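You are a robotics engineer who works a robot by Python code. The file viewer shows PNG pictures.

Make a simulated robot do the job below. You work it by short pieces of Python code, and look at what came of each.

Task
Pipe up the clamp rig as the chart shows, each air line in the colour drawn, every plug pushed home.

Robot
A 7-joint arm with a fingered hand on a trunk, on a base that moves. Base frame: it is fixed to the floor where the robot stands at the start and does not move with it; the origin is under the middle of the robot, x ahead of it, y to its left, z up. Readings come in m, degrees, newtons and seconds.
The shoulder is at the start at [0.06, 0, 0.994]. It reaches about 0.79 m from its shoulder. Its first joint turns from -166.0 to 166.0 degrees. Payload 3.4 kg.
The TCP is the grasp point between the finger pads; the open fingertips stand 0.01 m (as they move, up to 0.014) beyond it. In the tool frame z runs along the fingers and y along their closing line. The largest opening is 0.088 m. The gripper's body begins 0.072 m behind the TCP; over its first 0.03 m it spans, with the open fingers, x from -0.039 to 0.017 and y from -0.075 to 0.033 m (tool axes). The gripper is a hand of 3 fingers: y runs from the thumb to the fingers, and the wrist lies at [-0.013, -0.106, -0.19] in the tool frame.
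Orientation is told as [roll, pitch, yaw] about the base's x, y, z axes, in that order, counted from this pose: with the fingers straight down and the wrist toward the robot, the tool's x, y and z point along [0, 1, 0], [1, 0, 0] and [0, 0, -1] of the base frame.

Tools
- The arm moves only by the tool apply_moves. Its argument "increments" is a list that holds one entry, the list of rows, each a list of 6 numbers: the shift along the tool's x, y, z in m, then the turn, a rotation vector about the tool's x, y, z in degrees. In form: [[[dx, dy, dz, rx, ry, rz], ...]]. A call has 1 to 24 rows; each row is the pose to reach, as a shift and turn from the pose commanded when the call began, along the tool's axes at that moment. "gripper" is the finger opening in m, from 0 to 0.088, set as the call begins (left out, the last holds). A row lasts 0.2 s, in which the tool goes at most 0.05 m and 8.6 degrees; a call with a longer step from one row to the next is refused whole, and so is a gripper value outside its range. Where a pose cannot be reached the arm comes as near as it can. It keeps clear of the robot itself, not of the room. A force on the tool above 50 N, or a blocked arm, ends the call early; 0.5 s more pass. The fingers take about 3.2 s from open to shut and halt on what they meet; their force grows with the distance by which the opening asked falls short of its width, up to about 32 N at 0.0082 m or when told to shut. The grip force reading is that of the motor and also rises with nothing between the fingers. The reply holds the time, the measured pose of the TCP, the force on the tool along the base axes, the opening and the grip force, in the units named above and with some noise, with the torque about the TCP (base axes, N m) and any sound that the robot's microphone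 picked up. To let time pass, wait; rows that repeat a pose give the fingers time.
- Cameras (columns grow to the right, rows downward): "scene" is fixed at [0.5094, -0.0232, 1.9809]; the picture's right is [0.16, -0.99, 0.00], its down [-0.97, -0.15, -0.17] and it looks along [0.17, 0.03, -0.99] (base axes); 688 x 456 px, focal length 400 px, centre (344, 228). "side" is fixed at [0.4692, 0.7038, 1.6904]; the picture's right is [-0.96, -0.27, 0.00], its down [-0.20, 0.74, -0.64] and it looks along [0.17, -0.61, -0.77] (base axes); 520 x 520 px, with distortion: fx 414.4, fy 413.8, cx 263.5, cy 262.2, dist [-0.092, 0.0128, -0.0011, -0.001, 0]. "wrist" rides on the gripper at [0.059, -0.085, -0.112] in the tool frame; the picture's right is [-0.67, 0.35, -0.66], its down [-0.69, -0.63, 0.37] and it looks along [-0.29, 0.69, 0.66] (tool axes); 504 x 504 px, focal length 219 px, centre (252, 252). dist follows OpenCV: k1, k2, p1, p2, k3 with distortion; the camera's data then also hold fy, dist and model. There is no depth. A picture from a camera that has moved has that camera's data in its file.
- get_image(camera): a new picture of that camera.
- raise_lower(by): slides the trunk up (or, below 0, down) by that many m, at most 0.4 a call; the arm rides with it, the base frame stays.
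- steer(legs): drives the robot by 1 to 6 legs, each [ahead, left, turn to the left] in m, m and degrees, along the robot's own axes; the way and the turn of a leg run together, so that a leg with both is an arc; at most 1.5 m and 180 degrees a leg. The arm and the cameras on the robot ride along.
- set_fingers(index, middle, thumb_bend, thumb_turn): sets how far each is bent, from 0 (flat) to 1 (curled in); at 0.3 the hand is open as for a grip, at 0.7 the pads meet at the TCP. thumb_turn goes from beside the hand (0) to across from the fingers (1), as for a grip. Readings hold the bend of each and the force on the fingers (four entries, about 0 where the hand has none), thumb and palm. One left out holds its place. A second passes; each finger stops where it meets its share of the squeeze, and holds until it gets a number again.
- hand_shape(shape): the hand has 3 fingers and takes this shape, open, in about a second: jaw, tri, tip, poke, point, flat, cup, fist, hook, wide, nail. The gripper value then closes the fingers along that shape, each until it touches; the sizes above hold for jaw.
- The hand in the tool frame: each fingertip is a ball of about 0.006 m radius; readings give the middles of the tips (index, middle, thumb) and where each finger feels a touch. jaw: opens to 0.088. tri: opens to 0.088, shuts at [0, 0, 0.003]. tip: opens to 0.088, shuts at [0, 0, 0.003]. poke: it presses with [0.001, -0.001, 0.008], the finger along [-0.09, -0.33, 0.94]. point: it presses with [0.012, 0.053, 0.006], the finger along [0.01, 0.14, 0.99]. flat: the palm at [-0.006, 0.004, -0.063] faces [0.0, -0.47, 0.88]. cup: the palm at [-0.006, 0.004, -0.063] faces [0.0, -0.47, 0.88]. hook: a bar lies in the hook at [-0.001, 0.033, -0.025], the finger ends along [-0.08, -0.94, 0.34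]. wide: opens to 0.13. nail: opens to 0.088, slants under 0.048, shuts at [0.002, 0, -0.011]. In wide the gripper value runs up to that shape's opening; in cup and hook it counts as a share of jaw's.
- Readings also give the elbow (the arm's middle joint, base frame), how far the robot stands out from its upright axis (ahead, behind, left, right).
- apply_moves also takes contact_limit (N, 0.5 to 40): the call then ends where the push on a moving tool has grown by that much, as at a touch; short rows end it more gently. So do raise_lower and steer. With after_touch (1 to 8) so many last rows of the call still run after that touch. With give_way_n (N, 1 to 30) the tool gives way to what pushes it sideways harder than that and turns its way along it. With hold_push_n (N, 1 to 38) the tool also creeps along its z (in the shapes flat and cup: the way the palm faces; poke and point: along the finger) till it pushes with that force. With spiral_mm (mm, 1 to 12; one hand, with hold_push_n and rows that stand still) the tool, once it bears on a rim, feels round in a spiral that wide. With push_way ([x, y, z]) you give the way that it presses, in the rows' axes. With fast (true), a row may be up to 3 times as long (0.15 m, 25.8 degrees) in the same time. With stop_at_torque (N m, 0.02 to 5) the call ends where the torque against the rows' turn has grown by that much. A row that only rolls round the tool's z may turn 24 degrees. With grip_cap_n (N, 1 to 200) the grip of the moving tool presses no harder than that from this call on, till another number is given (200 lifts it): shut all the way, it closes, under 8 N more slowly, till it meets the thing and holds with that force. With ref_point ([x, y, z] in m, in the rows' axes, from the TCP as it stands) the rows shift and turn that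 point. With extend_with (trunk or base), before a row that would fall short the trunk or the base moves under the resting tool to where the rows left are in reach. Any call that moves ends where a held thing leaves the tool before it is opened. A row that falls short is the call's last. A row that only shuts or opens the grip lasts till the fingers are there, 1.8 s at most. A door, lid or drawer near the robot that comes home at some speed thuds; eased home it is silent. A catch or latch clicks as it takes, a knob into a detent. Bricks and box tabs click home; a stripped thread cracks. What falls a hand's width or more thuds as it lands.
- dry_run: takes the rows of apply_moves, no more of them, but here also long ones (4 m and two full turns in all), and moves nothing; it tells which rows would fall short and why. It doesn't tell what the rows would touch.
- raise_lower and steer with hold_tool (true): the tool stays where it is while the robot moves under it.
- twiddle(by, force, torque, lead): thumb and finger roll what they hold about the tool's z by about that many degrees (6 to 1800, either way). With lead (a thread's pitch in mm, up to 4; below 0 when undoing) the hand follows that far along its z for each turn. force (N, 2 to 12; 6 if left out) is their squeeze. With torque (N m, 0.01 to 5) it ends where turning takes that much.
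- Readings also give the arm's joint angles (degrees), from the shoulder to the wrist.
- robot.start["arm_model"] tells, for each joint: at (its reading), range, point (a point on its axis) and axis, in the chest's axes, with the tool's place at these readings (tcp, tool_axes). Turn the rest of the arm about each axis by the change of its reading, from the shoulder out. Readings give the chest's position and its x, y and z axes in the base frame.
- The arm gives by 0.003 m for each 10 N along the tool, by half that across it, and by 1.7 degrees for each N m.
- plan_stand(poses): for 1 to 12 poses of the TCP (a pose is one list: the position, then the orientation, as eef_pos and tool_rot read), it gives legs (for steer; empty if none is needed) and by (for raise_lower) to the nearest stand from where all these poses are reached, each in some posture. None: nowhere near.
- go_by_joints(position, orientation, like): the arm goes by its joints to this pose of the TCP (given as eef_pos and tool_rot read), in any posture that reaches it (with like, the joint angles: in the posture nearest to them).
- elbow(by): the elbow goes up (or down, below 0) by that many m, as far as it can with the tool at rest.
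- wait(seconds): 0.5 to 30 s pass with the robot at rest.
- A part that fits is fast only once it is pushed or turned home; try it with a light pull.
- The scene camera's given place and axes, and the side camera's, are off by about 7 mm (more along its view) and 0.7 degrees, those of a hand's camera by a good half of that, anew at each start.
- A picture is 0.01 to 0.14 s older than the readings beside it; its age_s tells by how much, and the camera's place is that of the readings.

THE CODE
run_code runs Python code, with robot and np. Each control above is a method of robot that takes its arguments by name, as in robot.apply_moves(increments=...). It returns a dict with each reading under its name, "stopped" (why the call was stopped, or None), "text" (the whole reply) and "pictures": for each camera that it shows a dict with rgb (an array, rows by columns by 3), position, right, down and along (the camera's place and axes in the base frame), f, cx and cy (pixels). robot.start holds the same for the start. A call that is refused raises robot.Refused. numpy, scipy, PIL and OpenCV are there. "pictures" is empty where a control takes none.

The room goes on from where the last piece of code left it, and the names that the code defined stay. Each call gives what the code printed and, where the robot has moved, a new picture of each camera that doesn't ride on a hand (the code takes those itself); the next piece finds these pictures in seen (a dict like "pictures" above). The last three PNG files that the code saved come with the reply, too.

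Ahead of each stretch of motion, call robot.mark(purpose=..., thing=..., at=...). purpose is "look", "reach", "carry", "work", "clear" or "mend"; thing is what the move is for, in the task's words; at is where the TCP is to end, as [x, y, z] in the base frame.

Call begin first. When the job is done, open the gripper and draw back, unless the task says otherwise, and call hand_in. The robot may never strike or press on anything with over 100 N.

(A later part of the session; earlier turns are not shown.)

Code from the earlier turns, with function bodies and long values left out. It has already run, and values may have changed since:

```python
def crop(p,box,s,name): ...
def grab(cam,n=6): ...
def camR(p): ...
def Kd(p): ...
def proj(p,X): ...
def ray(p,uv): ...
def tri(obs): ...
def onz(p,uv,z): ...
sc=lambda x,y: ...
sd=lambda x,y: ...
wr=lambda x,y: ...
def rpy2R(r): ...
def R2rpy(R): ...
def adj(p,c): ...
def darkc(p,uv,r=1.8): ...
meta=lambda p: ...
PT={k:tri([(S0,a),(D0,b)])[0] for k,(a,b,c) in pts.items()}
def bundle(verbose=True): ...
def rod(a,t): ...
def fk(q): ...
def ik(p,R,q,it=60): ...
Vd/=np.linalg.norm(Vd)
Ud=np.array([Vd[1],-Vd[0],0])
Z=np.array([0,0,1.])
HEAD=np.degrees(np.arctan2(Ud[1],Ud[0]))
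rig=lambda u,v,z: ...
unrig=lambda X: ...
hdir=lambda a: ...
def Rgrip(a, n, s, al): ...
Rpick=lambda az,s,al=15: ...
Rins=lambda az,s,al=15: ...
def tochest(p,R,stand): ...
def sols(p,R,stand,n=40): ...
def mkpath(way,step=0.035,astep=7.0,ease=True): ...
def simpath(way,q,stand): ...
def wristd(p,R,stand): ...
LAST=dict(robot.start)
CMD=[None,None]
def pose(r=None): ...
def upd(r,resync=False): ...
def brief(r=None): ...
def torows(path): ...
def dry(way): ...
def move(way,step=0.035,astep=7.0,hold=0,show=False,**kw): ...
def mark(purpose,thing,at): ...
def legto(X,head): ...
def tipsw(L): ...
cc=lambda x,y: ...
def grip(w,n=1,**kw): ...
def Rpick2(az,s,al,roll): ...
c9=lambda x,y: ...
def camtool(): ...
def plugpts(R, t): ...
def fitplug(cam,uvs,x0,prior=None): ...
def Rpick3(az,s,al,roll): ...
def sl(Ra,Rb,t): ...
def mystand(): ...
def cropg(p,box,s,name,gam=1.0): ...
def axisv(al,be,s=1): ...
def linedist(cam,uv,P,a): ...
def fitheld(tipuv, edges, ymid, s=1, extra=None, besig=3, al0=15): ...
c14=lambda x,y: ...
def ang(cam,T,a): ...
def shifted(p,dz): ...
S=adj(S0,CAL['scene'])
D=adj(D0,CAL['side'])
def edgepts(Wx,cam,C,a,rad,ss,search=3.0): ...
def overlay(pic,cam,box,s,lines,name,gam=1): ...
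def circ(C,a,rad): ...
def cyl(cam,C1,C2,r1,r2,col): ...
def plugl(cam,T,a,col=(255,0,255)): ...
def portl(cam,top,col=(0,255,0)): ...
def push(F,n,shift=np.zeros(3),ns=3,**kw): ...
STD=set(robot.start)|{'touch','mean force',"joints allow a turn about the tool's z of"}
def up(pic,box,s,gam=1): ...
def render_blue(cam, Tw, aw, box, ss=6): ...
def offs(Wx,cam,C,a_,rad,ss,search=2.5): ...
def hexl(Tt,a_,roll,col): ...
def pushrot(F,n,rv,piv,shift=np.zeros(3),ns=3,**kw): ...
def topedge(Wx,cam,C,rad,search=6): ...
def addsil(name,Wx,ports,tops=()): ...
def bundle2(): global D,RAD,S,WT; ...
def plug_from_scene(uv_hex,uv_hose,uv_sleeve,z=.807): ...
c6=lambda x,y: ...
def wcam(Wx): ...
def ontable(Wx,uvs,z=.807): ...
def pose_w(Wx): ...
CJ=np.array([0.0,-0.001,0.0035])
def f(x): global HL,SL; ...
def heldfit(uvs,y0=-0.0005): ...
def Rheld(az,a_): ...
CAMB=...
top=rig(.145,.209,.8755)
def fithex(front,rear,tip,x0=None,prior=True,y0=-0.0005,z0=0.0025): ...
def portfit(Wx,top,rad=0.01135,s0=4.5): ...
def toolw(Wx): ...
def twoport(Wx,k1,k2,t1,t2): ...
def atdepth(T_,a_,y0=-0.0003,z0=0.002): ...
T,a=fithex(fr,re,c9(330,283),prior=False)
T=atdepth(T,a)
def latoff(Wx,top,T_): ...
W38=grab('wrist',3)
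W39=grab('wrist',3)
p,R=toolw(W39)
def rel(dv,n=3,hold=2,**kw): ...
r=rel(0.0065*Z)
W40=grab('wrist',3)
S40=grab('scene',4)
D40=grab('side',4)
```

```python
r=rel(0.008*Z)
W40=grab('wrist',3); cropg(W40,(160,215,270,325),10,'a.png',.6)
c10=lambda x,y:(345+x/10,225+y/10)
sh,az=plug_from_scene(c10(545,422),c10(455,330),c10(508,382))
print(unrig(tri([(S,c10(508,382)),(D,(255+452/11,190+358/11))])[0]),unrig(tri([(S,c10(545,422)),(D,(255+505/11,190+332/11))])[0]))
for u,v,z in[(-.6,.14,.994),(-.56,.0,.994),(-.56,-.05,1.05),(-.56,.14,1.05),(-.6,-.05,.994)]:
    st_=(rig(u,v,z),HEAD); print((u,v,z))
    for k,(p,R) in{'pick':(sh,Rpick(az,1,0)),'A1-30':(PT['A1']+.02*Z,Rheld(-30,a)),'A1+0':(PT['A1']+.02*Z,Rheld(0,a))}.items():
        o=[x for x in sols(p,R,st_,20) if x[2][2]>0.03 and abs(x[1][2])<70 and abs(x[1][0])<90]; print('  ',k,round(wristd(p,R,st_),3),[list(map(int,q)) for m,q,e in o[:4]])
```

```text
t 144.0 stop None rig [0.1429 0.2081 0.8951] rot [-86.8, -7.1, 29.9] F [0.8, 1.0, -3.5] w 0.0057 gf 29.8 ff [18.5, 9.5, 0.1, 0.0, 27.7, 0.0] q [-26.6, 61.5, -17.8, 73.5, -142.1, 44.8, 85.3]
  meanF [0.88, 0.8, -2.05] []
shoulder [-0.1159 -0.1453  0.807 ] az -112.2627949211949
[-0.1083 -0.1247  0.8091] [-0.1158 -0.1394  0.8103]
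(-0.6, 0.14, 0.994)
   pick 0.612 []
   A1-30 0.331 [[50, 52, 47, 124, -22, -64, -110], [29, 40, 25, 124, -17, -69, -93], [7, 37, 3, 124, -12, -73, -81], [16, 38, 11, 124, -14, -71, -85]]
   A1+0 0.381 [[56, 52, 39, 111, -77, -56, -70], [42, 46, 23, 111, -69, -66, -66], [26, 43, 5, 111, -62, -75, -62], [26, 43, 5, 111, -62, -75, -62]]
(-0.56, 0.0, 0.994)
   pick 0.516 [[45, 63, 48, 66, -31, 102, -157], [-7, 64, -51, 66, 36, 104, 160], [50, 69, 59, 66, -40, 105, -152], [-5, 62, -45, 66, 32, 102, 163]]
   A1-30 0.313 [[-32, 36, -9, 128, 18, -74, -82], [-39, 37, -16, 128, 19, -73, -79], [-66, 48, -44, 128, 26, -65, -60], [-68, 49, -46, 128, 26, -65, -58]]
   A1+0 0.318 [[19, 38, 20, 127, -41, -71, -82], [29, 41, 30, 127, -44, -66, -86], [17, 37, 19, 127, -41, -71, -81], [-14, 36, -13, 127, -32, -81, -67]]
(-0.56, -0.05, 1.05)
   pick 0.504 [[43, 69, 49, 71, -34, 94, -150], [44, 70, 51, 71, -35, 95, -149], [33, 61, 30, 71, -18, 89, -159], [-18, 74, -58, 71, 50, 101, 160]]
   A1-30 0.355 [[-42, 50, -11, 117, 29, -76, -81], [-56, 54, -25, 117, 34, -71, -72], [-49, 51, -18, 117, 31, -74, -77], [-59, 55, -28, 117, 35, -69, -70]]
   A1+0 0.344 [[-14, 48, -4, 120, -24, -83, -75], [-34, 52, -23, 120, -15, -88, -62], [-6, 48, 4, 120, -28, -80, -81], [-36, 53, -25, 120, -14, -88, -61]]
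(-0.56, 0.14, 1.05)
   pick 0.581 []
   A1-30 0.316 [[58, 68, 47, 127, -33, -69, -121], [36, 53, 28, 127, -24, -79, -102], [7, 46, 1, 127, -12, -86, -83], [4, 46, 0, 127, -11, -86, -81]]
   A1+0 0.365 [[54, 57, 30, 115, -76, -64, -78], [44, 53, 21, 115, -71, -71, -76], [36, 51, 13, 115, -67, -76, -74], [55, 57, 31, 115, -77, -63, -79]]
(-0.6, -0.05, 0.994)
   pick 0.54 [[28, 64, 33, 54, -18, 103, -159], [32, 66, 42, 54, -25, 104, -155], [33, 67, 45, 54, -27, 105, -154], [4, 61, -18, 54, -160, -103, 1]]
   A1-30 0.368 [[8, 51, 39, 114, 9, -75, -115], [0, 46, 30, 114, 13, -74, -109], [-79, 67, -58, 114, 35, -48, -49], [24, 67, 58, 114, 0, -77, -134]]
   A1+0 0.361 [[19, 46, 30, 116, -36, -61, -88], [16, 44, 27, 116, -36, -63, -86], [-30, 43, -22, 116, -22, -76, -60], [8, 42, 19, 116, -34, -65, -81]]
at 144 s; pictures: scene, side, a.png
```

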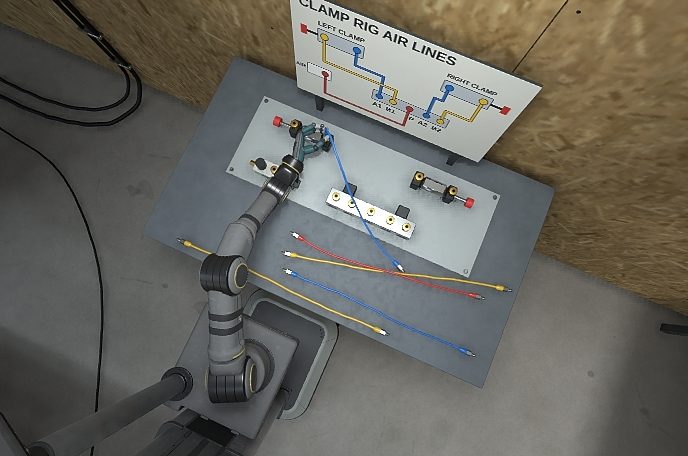

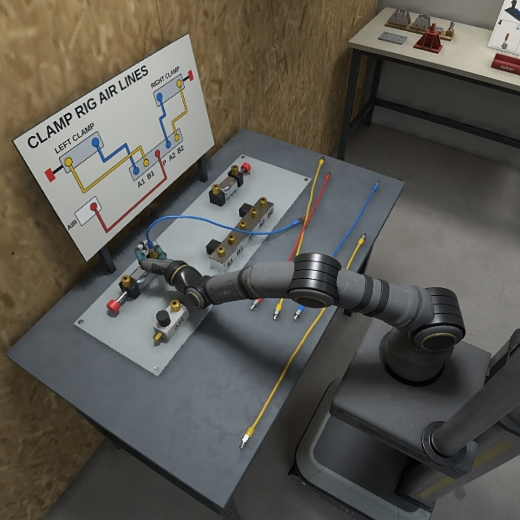

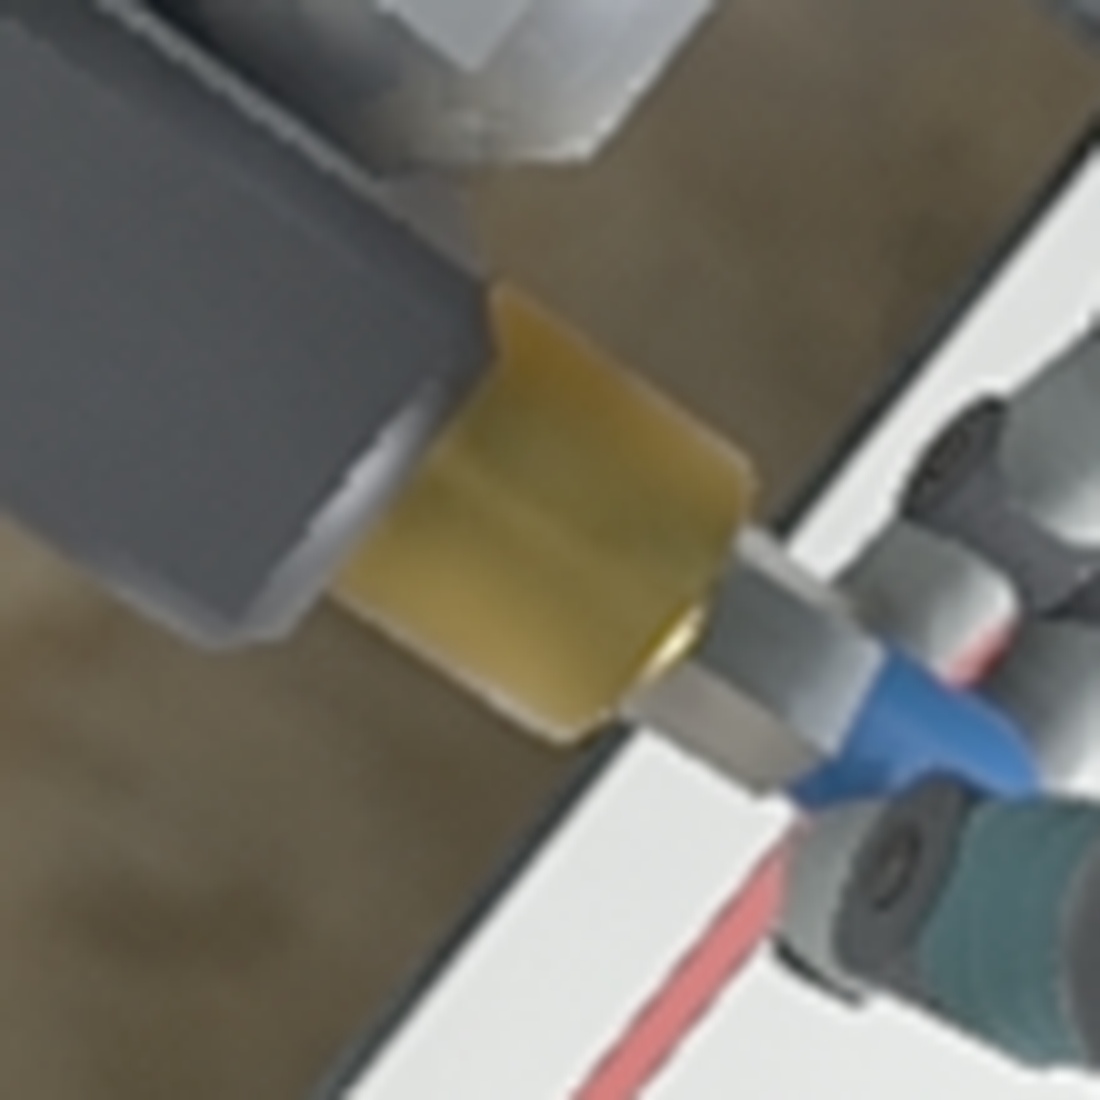

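```python
CMD[0]=pose()[0]+0.002*Z; p,R=CMD
way=[(p-0.035*hdir(-45)+0.012*Z,R),(rig(0.06,0.27,0.97),sl(R,Rins(-45,1,35),.5)),(rig(-0.03,0.25,1.07),Rins(-45,1,35))]
d=dry(way); print(d['text'])
mark('clear','blue air line, first plug',way[-1][0])
r=grip(0.036,1,grip_cap_n=10)
r=move(way,step=0.035)
def jpath(q1,q2,stand,n=8):
    c,h=stand; Rc=rod(Z,np.radians(h))
    for t in np.linspace(0,1,n):
        p,R,ps,ax=fk(q1+(q2-q1)*t); print(round(t,2),'tcp',unrig(c+Rc@p).round(3),'wrist',unrig(c+Rc@ps[5]).round(3),'elbow',unrig(c+Rc@ps[3]).round(3))
st_=(rig(-.565,-.12,1.04),HEAD); Rg=Rpick2(az,1,6,1); G=sh-.0205*hdir(az)-Rg@CJ; G[2]=.811
q2,e=ik(*tochest(G+.09*Z,Rg,st_),np.array([30,55,35,71,-20,95,-150.])); print(q2,e)
jpath(np.array(LAST['joint angles']),q2,st_)
```

```text
every row is in reach
fingertips at the last pose, as now bent (base frame): [[0.79, 0.188, 1.065], [0.796, 0.181, 1.076], [0.776, 0.176, 1.072]]
t 145.1 stop None rig [0.1428 0.2081 0.8961] rot [-86.7, -7.3, 29.9] F [-0.1, -0.1, -1.0] w 0.0358 gf 0.1 ff [0.0, 0.0, 0.1, 0.1, 0.1, 0.1] q [-26.6, 61.4, -17.8, 73.4, -142.1, 44.7, 85.1]
  tips [[0.0053, 0.024, 0.0033], [-0.0093, 0.0238, 0.0023], [0.0006, -0.0259, 0.0037]] touch None
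t 147.5 stop None rig [-0.0301  0.2504  1.0713] rot [-55.1, -0.1, 30.7] F [0.3, 0.1, -0.8] w 0.0358 gf 0.0 ff [0.0, 0.0, 0.1, 0.0, 0.1, 0.0] q [-33.6, 4.4, -11.3, 103.2, -61.3, 24.1, 4.5]
   off cmd [-0.      0.0004  0.0013] [-0.0354 -0.1369  0.3751]
[  24.2053   53.2383   38.3197   68.7508  -14.4891  102.4748 -143.0428] 0.00019756278211804435
0.0 tcp [ 0.008 -0.009  1.117] wrist [-0.172  0.02   1.236] elbow [-0.456 -0.096  1.297]
0.14 tcp [ 0.012 -0.049  1.08 ] wrist [-0.142  0.023  1.216] elbow [-0.426 -0.086  1.289]
0.29 tcp [ 0.004 -0.083  1.04 ] wrist [-0.112  0.019  1.193] elbow [-0.395 -0.085  1.277]
0.43 tcp [-0.013 -0.109  0.998] wrist [-0.083  0.006  1.169] elbow [-0.365 -0.093  1.261]
0.57 tcp [-0.035 -0.127  0.959] wrist [-0.055 -0.016  1.145] elbow [-0.337 -0.108  1.243]
0.71 tcp [-0.061 -0.134  0.926] wrist [-0.031 -0.047  1.123] elbow [-0.315 -0.132  1.222]
0.86 tcp [-0.087 -0.132  0.905] wrist [-0.01  -0.087  1.104] elbow [-0.299 -0.16   1.199]
1.0 tcp [-0.109 -0.126  0.901] wrist [ 0.004 -0.137  1.087] elbow [-0.29  -0.193  1.174]
at 148 s; pictures: scene, side
```

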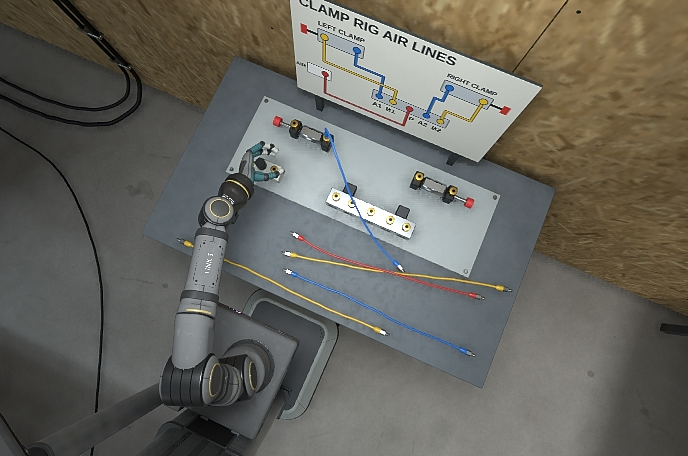

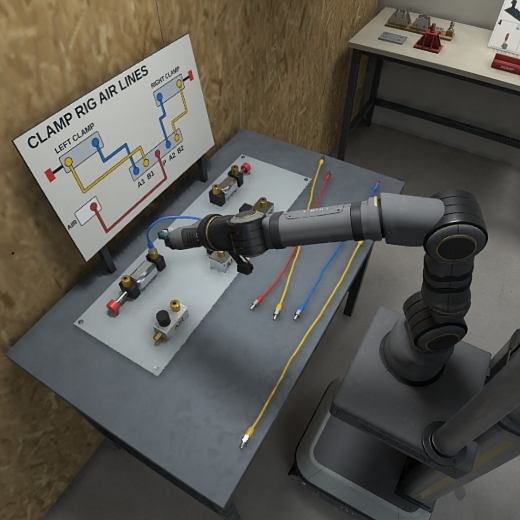

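```python
def gojoints(p,R,like):
    r=upd(robot.go_by_joints(position=[float(x) for x in p],orientation=[float(x) for x in R2rpy(R)],like=[float(x) for x in like]),True); brief(); return r
def drive(u,v,head=None):
    r=upd(robot.steer(legs=[legto(rig(u,v,0),HEAD if head is None else head)]),True); print('base',unrig(np.array(r['chest position'])),r['robot x, y, heading'],r['stopped']); return r
mark('reach','blue air line, second plug',G)
drive(-.565,-.12)
r=upd(robot.raise_lower(by=0.04),True)
gojoints(G+.04*Z,Rg,q2)
W41=grab('wrist',3); crop(W41,(150,230,280,360),9,'a.png'); crop(W41,(0,0,504,504),2,'b.png')
```

```text
base [-0.5636 -0.1181  0.9924] [0.178, -0.0389, -14.6] None
t 153.9 stop None rig [-0.1079 -0.1254  0.8511] rot [5.8, -0.8, 143.0] F [0.0, 0.4, -0.3] w 0.0358 gf 0.0 ff [0.1, 0.1, 0.0, 0.1, 0.1, 0.1] q [24.0, 57.0, 36.3, 70.2, -15.9, 97.3, -144.1]
at 154 s; pictures: scene, side, a.png, b.png
```

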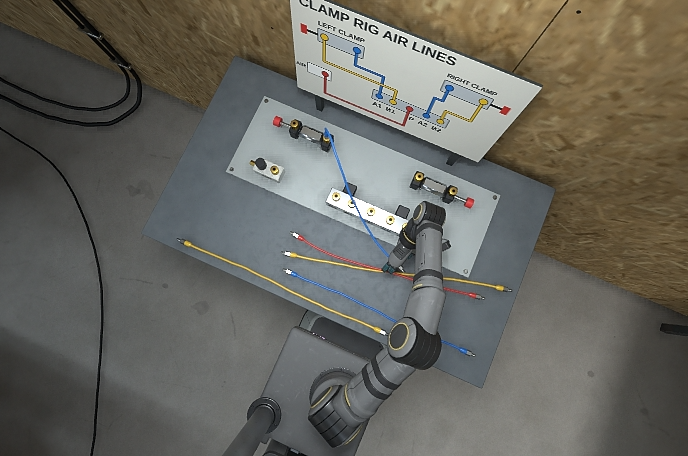

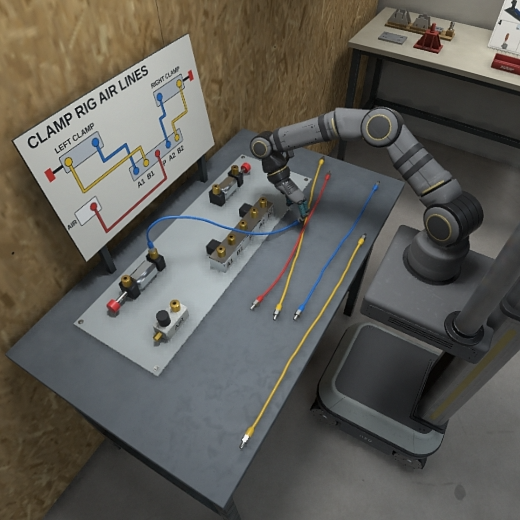

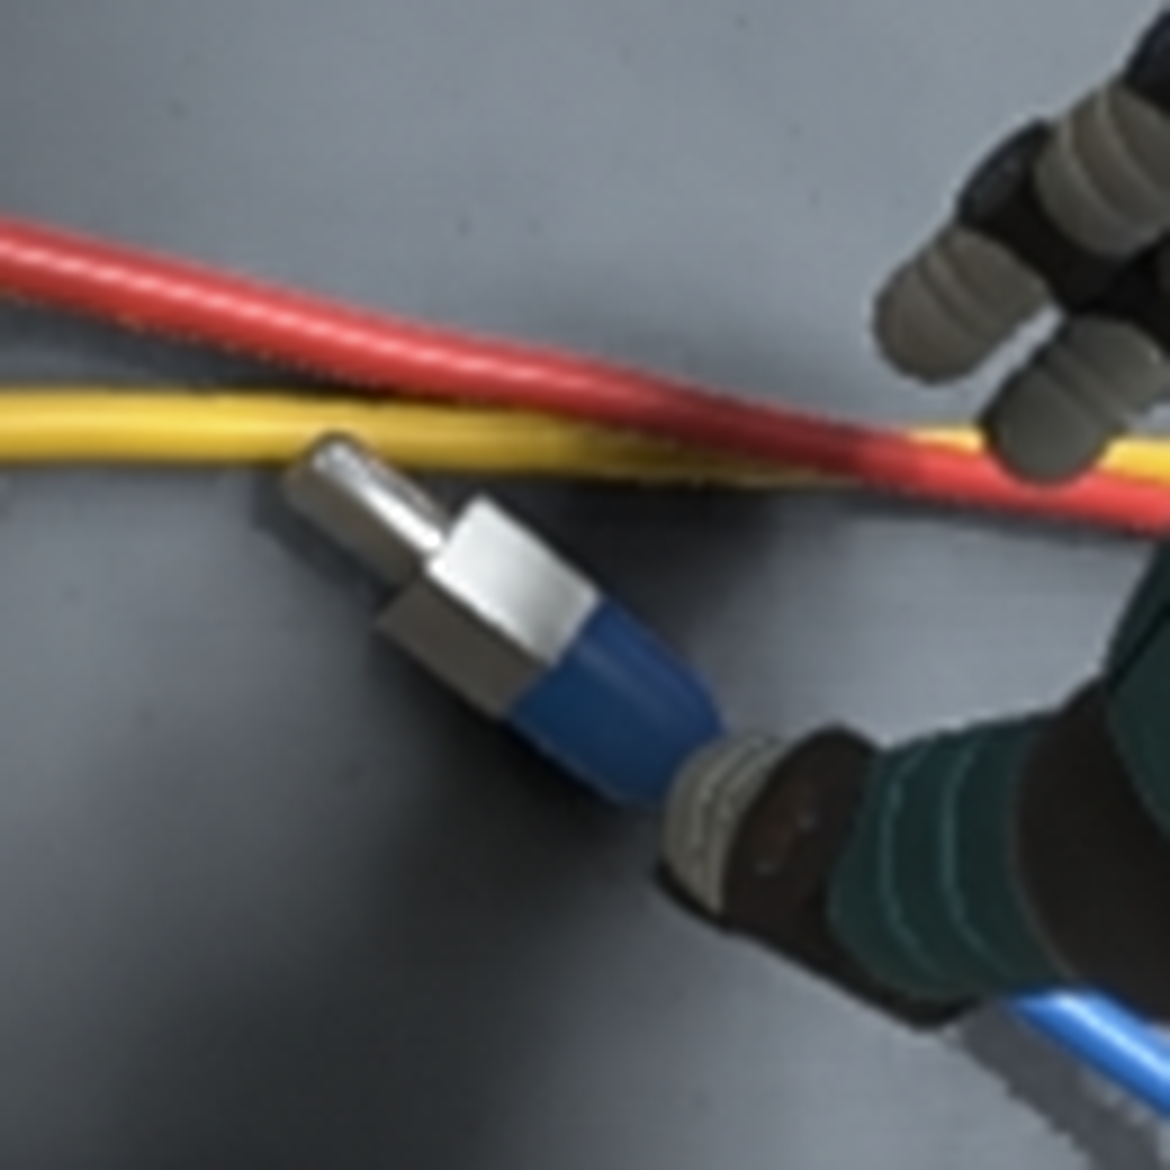

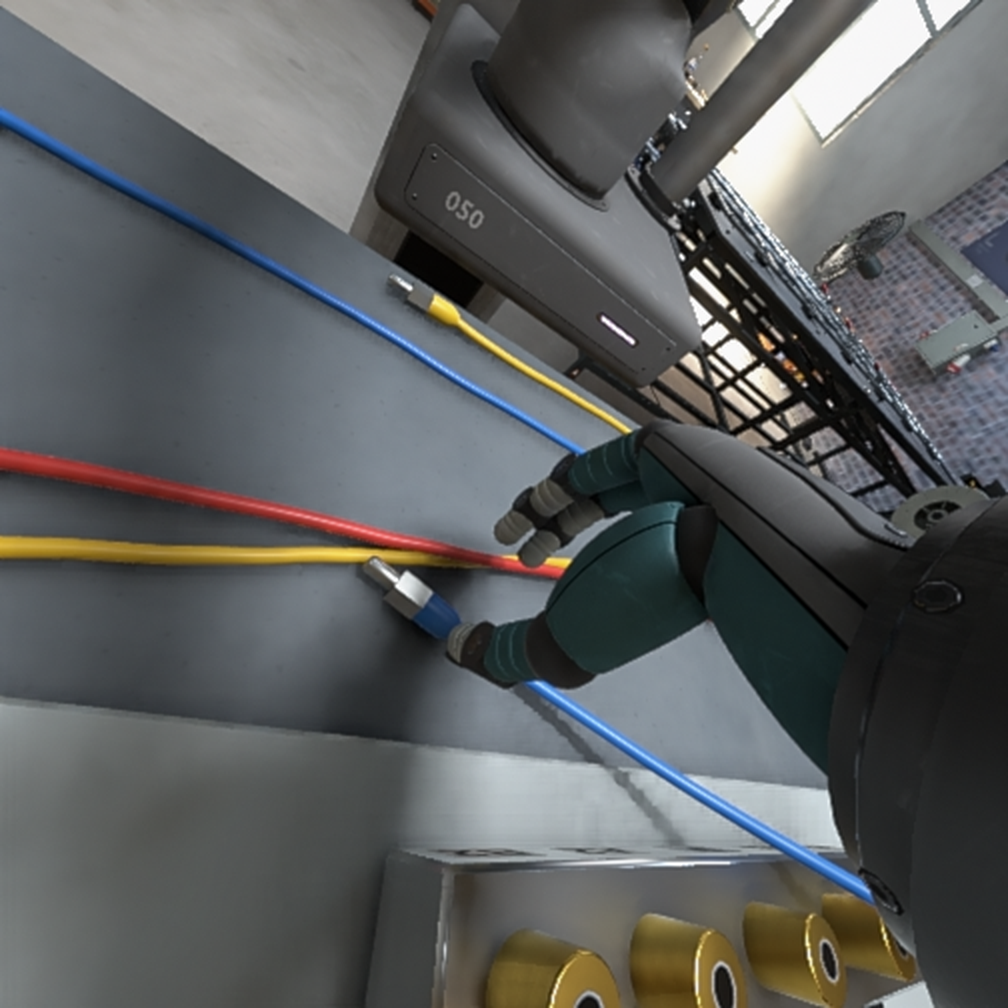

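```python
import inspect
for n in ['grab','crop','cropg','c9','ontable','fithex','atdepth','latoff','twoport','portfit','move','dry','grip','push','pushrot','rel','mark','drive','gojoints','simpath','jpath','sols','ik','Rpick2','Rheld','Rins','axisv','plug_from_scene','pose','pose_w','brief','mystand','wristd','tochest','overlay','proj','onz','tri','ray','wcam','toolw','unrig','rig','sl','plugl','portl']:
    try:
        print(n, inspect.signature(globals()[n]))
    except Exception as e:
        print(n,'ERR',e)
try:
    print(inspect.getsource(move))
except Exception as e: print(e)
cc=lambda x,y:(150+x/9,230+y/9)
pts=[cc(376,628),cc(427,568),cc(482,495),cc(502,722),cc(553,667),cc(603,600),cc(308,455)]
sh2,az2=ontable(W41,pts)
print(unrig(sh2),az2,unrig(sh),az)
crop(W41,(150,230,280,360),9,'a.png')
from PIL import Image
Image.fromarray(W41['rgb']).resize((1008,1008)).save('b.png')
```

```text
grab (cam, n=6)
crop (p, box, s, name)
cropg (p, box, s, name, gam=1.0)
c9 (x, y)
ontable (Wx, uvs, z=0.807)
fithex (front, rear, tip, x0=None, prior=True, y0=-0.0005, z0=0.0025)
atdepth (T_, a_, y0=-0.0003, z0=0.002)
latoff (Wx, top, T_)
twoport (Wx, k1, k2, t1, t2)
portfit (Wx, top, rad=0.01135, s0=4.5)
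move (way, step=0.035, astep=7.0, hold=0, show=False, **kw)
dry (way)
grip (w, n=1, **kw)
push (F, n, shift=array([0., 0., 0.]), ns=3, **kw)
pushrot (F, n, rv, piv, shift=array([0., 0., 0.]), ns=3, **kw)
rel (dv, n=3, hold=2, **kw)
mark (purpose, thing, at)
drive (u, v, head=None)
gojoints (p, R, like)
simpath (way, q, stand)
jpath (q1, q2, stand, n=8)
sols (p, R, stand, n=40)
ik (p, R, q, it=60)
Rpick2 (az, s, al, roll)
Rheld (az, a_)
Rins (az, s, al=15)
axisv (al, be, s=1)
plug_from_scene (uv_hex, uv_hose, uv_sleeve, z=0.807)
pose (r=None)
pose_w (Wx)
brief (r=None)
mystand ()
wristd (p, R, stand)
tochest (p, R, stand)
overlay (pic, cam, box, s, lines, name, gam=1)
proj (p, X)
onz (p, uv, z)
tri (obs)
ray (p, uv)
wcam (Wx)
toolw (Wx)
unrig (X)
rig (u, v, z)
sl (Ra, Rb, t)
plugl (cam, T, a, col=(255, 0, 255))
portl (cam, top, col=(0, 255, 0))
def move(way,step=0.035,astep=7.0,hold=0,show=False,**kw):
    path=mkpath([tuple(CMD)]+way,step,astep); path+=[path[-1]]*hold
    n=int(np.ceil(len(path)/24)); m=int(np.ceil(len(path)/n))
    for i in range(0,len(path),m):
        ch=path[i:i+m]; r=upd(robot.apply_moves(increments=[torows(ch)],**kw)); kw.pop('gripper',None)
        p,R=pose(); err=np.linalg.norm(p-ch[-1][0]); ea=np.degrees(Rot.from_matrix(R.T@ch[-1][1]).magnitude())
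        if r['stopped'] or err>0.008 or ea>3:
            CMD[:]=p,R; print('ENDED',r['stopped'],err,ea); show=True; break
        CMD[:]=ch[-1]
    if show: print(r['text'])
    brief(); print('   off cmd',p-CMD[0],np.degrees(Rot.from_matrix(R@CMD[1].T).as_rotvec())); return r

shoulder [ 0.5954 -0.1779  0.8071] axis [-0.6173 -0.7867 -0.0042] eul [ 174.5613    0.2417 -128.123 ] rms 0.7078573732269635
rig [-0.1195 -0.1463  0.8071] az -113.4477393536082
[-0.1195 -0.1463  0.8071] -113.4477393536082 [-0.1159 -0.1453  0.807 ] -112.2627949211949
at 154 s; pictures: a.png, b.png
```

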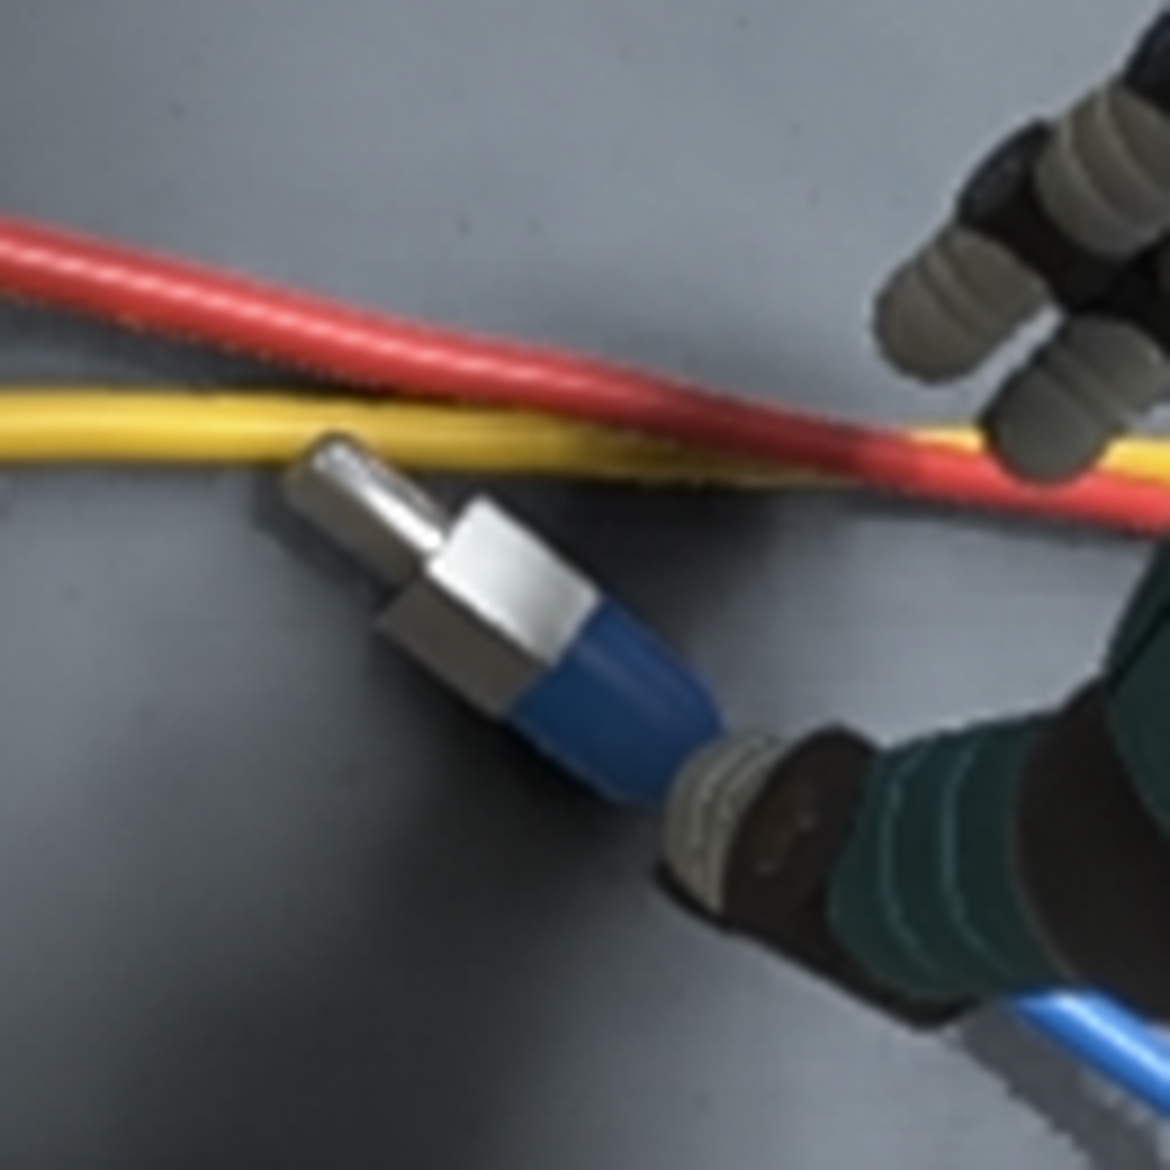

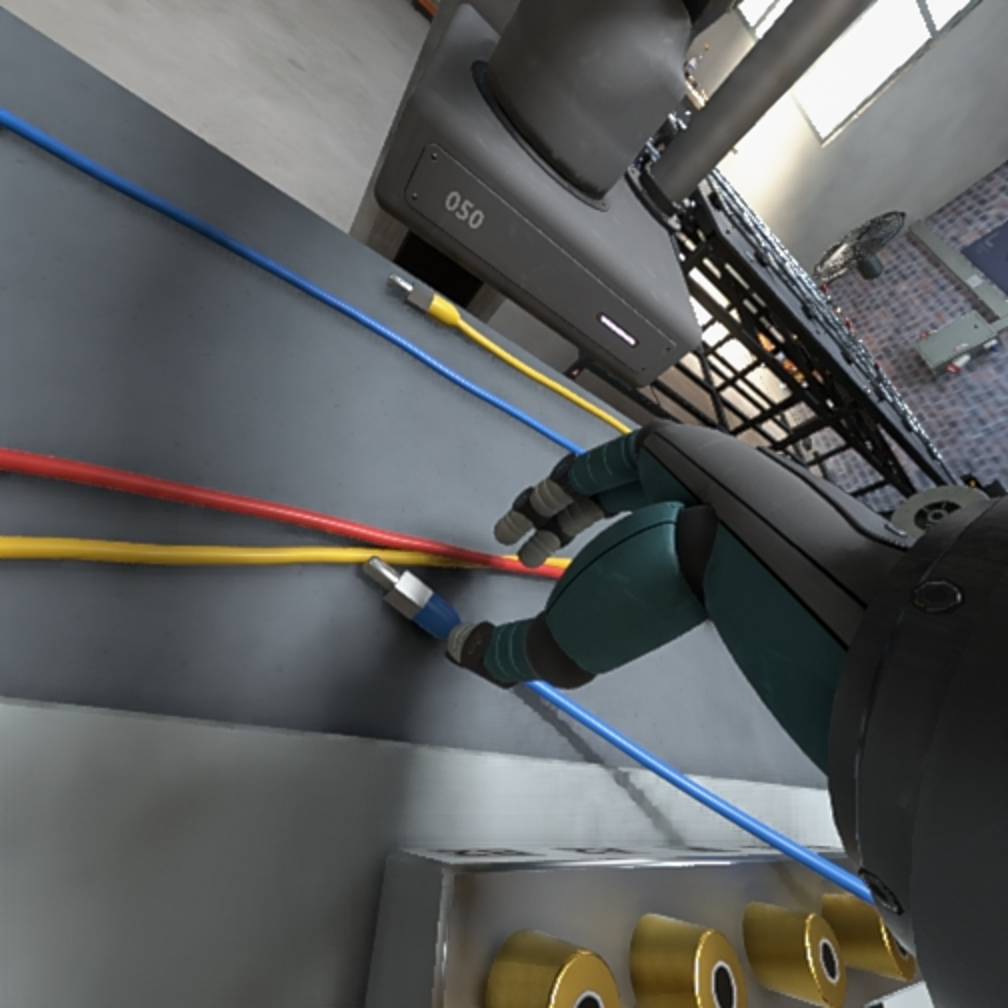

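```python
print(CJ,CAMB,PT)
Sx=grab('scene'); crop(Sx,(130,100,530,400),3,'a.png')
```

```text
[ 0.     -0.001   0.0035] [[ 0.0745 -0.0838 -0.1104]
 [ 0.0819 -0.1018 -0.1276]
 [ 0.0594 -0.0976 -0.1024]
 [ 0.0669 -0.1157 -0.1196]
 [ 0.0597 -0.0761 -0.1249]
 [ 0.0671 -0.0942 -0.142 ]
 [ 0.0447 -0.09   -0.1168]
 [ 0.0521 -0.1081 -0.134 ]] {'Lo': array([0.967 , 0.2008, 0.8725]), 'Li': array([0.94  , 0.0989, 0.8725]), 'Ri': array([ 0.865 , -0.1842,  0.8725]), 'Ro': array([ 0.8379, -0.2867,  0.8725]), 'AIR': array([0.8209, 0.2336, 0.867 ]), 'A1': array([0.7706, 0.0435, 0.867 ]), 'B1': array([ 0.7578, -0.0048,  0.867 ]), 'P': array([ 0.7424, -0.0627,  0.867 ]), 'A2': array([ 0.7269, -0.1212,  0.867 ]), 'B2': array([ 0.7142, -0.1692,  0.867 ]), 's1': array([0.8173, 0.3767, 0.8069]), 's2': array([1.054 , 0.3147, 0.8071]), 's3': array([ 0.8586, -0.4281,  0.807 ]), 's4': array([ 0.6225, -0.3671,  0.8071]), 'bl1_L': array([0.8034, 0.4516, 0.8093]), 'bl1_R': array([ 0.6483, -0.0597,  0.8093]), 'red_L': array([0.645 , 0.1317, 0.8094]), 'red_R': array([ 0.556 , -0.3938,  0.8094]), 'ye1_L': array([0.5884, 0.1419, 0.8093]), 'ye1_R': array([ 0.59  , -0.4702,  0.8094]), 'bl2_L': array([0.5328, 0.1306, 0.8093]), 'bl2_R': array([ 0.3977, -0.3855,  0.8094]), 'ye2_L': array([0.5707, 0.4573, 0.8093]), 'ye2_R': array([ 0.4152, -0.1355,  0.8094]), 'ch1': array([1.0622, 0.2033, 0.9106]), 'ch2': array([ 0.9179, -0.3352,  0.9156])}
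at 154 s; pictures: a.png
```

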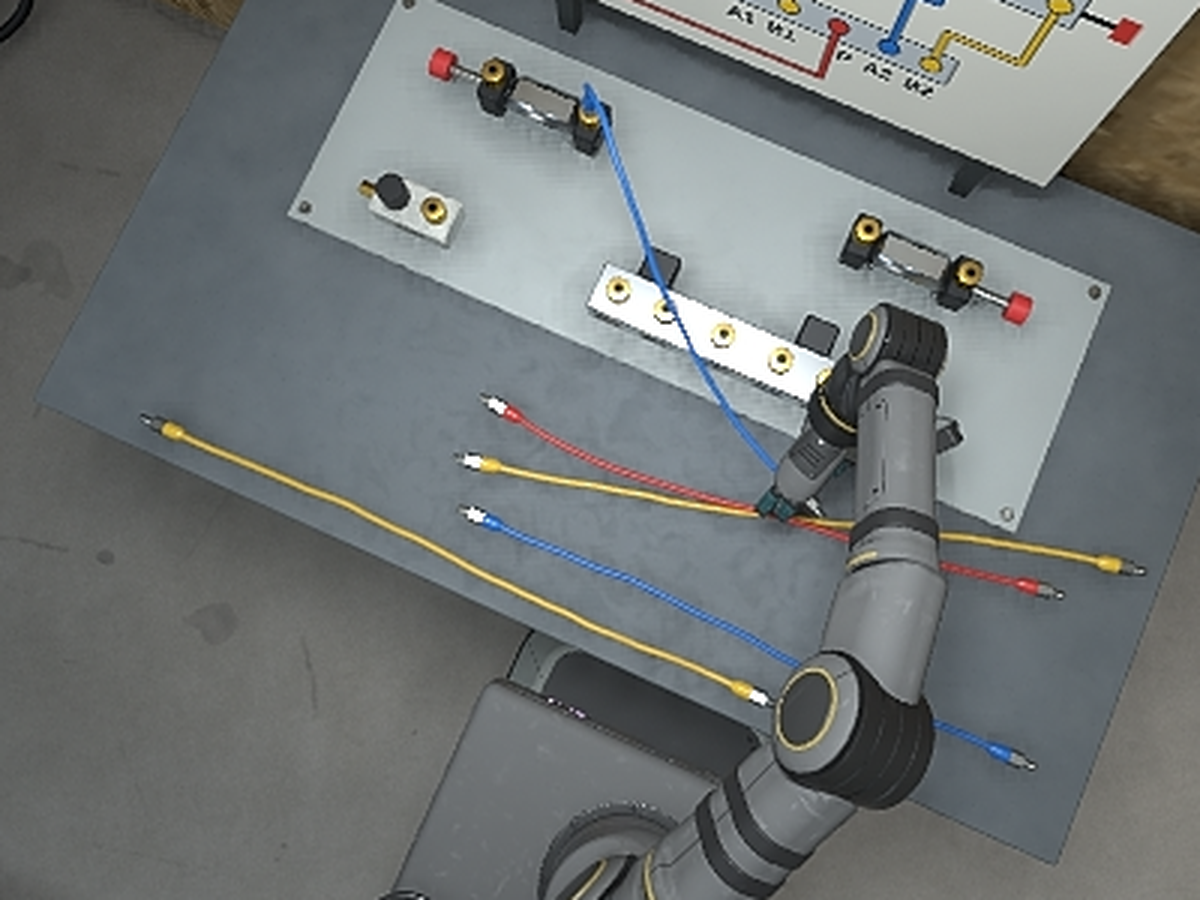

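```python
sh,az=sh2,az2
cam=wcam(W41)
ye=[onz(cam,cc(*u),0.803) for u in [(100,425),(350,430),(550,445),(750,455)]]
rd=[onz(cam,cc(*u),0.808) for u in [(500,380),(750,435),(1000,480)]]
Rg=Rpick2(az,1,6,0.5); G=sh-.0205*hdir(az)-Rg@CJ; G[2]=0.8125
print([ (Rg.T@(y-G)).round(4) for y in ye]); print([ (Rg.T@(y-G)).round(4) for y in rd])
print(unrig(G),R2rpy(Rg), unrig(pose_w(W41)), unrig(CMD[0]))
print(unrig(G+CAMB@Rg.T).min(0))
```

```text
[array([ 0.0488, -0.0089,  0.0146]), array([0.0319, 0.0061, 0.013 ]), array([0.0157, 0.0189, 0.0114]), array([-0.0025,  0.034 ,  0.0096])]
[array([0.0248, 0.0176, 0.0073]), array([0.0005, 0.0323, 0.0049]), array([-0.0273,  0.0506,  0.0021])]
[-0.1121 -0.1268  0.8125] [  6.     -0.5   141.877] [-0.1087 -0.1255  0.8509] [-0.1079 -0.1254  0.8511]
[-0.0596 -0.2303  0.9197]
at 154 s; pictures: none, as the robot has not moved
```

```python
CMD[0]=pose_w(W41)
G=G-0.001*Rg[:,1]; G[2]=0.8125
mark('reach','blue air line, plug for A1',G)
move([(G+0.012*Z,Rg),(G,Rg)],step=0.012,gripper=0.023)
push(3,5)
W42=grab('wrist'); crop(W42,(170,230,300,360),9,'a.png')
```

```text
t 155.4 stop None rig [-0.1123 -0.1271  0.8127] rot [6.3, -0.6, 142.0] F [0.3, -0.7, 0.1] w 0.0244 gf 0.0 ff [0.0, 0.0, 0.1, 0.0, 0.1, 0.0] q [23.6, 60.7, 34.7, 71.0, -17.1, 92.7, -143.8]
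   off cmd [-0.0011  0.0004  0.0002] [-0.1745  0.2637  0.1258]
t 156.7 stop None rig [-0.1105 -0.1259  0.8113] rot [6.3, -0.6, 142.1] F [0.8, 0.5, 4.0] w 0.0225 gf 0.1 ff [0.0, 2.0, 0.0, 0.1, 0.0, 0.0] q [23.5, 61.0, 34.7, 70.6, -17.2, 92.7, -143.9]
  meanF [0.03, -0.08, 1.63] touch [None, [-0.0139, 0.0155, 0.0101], None] | []
at 157 s; pictures: scene, side, a.png
```

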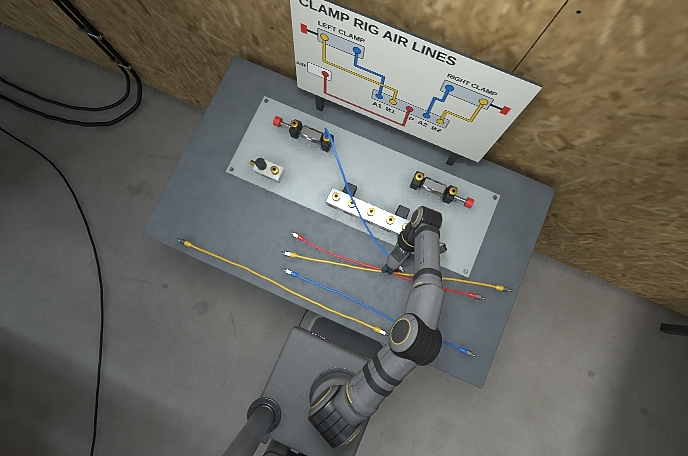

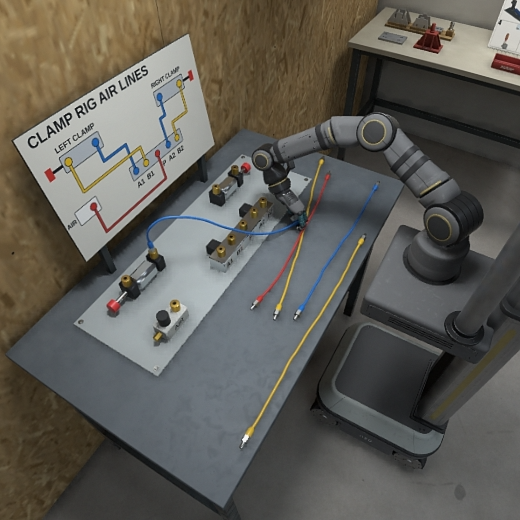

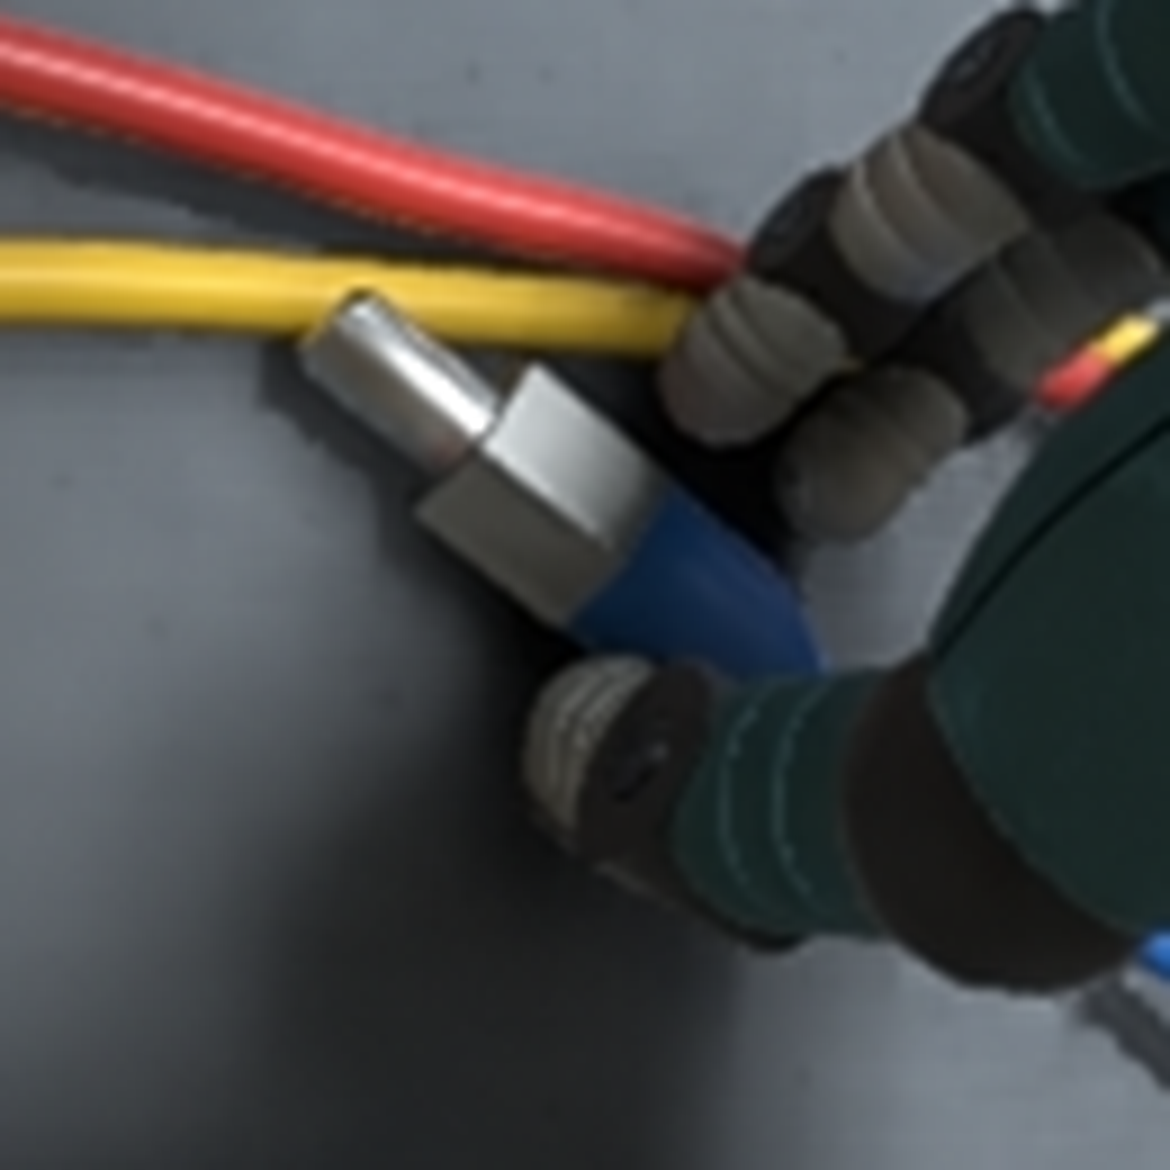

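```python
s3,a3=ontable(W42,[c9(416,511),c9(481,445),c9(538,364),c9(565,631),c9(618,567),c9(672,484),c9(333,322)])
p,R=toolw(W42); print(R.T@(s3-p), R.T@hdir(a3), LAST['fingertips'])
```

```text
shoulder [ 0.5961 -0.178   0.8069] axis [-0.6269 -0.779  -0.0068] eul [ 173.207     0.3905 -128.8263] rms 1.0545402545743183
rig [-0.1187 -0.1463  0.8069] az -114.15108385062156
[ 0.0192 -0.001   0.0066] [0.9939 0.0175 0.1088] [[0.0045, 0.0167, 0.0039], [-0.0092, 0.0181, 0.0041], [0.0002, -0.0179, 0.002]]
at 157 s; pictures: none, as the robot has not moved
```

```python
rel(-0.002*hdir(a3)+0.0000*Z,n=1,hold=2,gripper=0.0,grip_cap_n=10)
print(LAST['fingertips'],LAST.get('touch'))
W43=grab('wrist'); crop(W43,(170,230,300,360),9,'a.png')
```

```text
t 158.0 stop None rig [-0.1094 -0.1253  0.8105] rot [6.3, -0.5, 142.1] F [-0.7, -0.3, 2.3] w 0.0093 gf 9.7 ff [7.5, 2.7, 0.0, 0.0, 10.1, 0.0] q [23.3, 61.1, 34.7, 70.7, -17.2, 92.5, -143.7]
  meanF [-0.93, 0.11, 3.04] []
[[0.0049, 0.01, 0.0049], [-0.0091, 0.0101, 0.0027], [0.0002, -0.0132, 0.0032]] [[0.004, 0.0063, 0.0041], [-0.0075, 0.0062, 0.0032], [0.0003, -0.0086, 0.0043]]
at 158 s; pictures: scene, side, a.png
```

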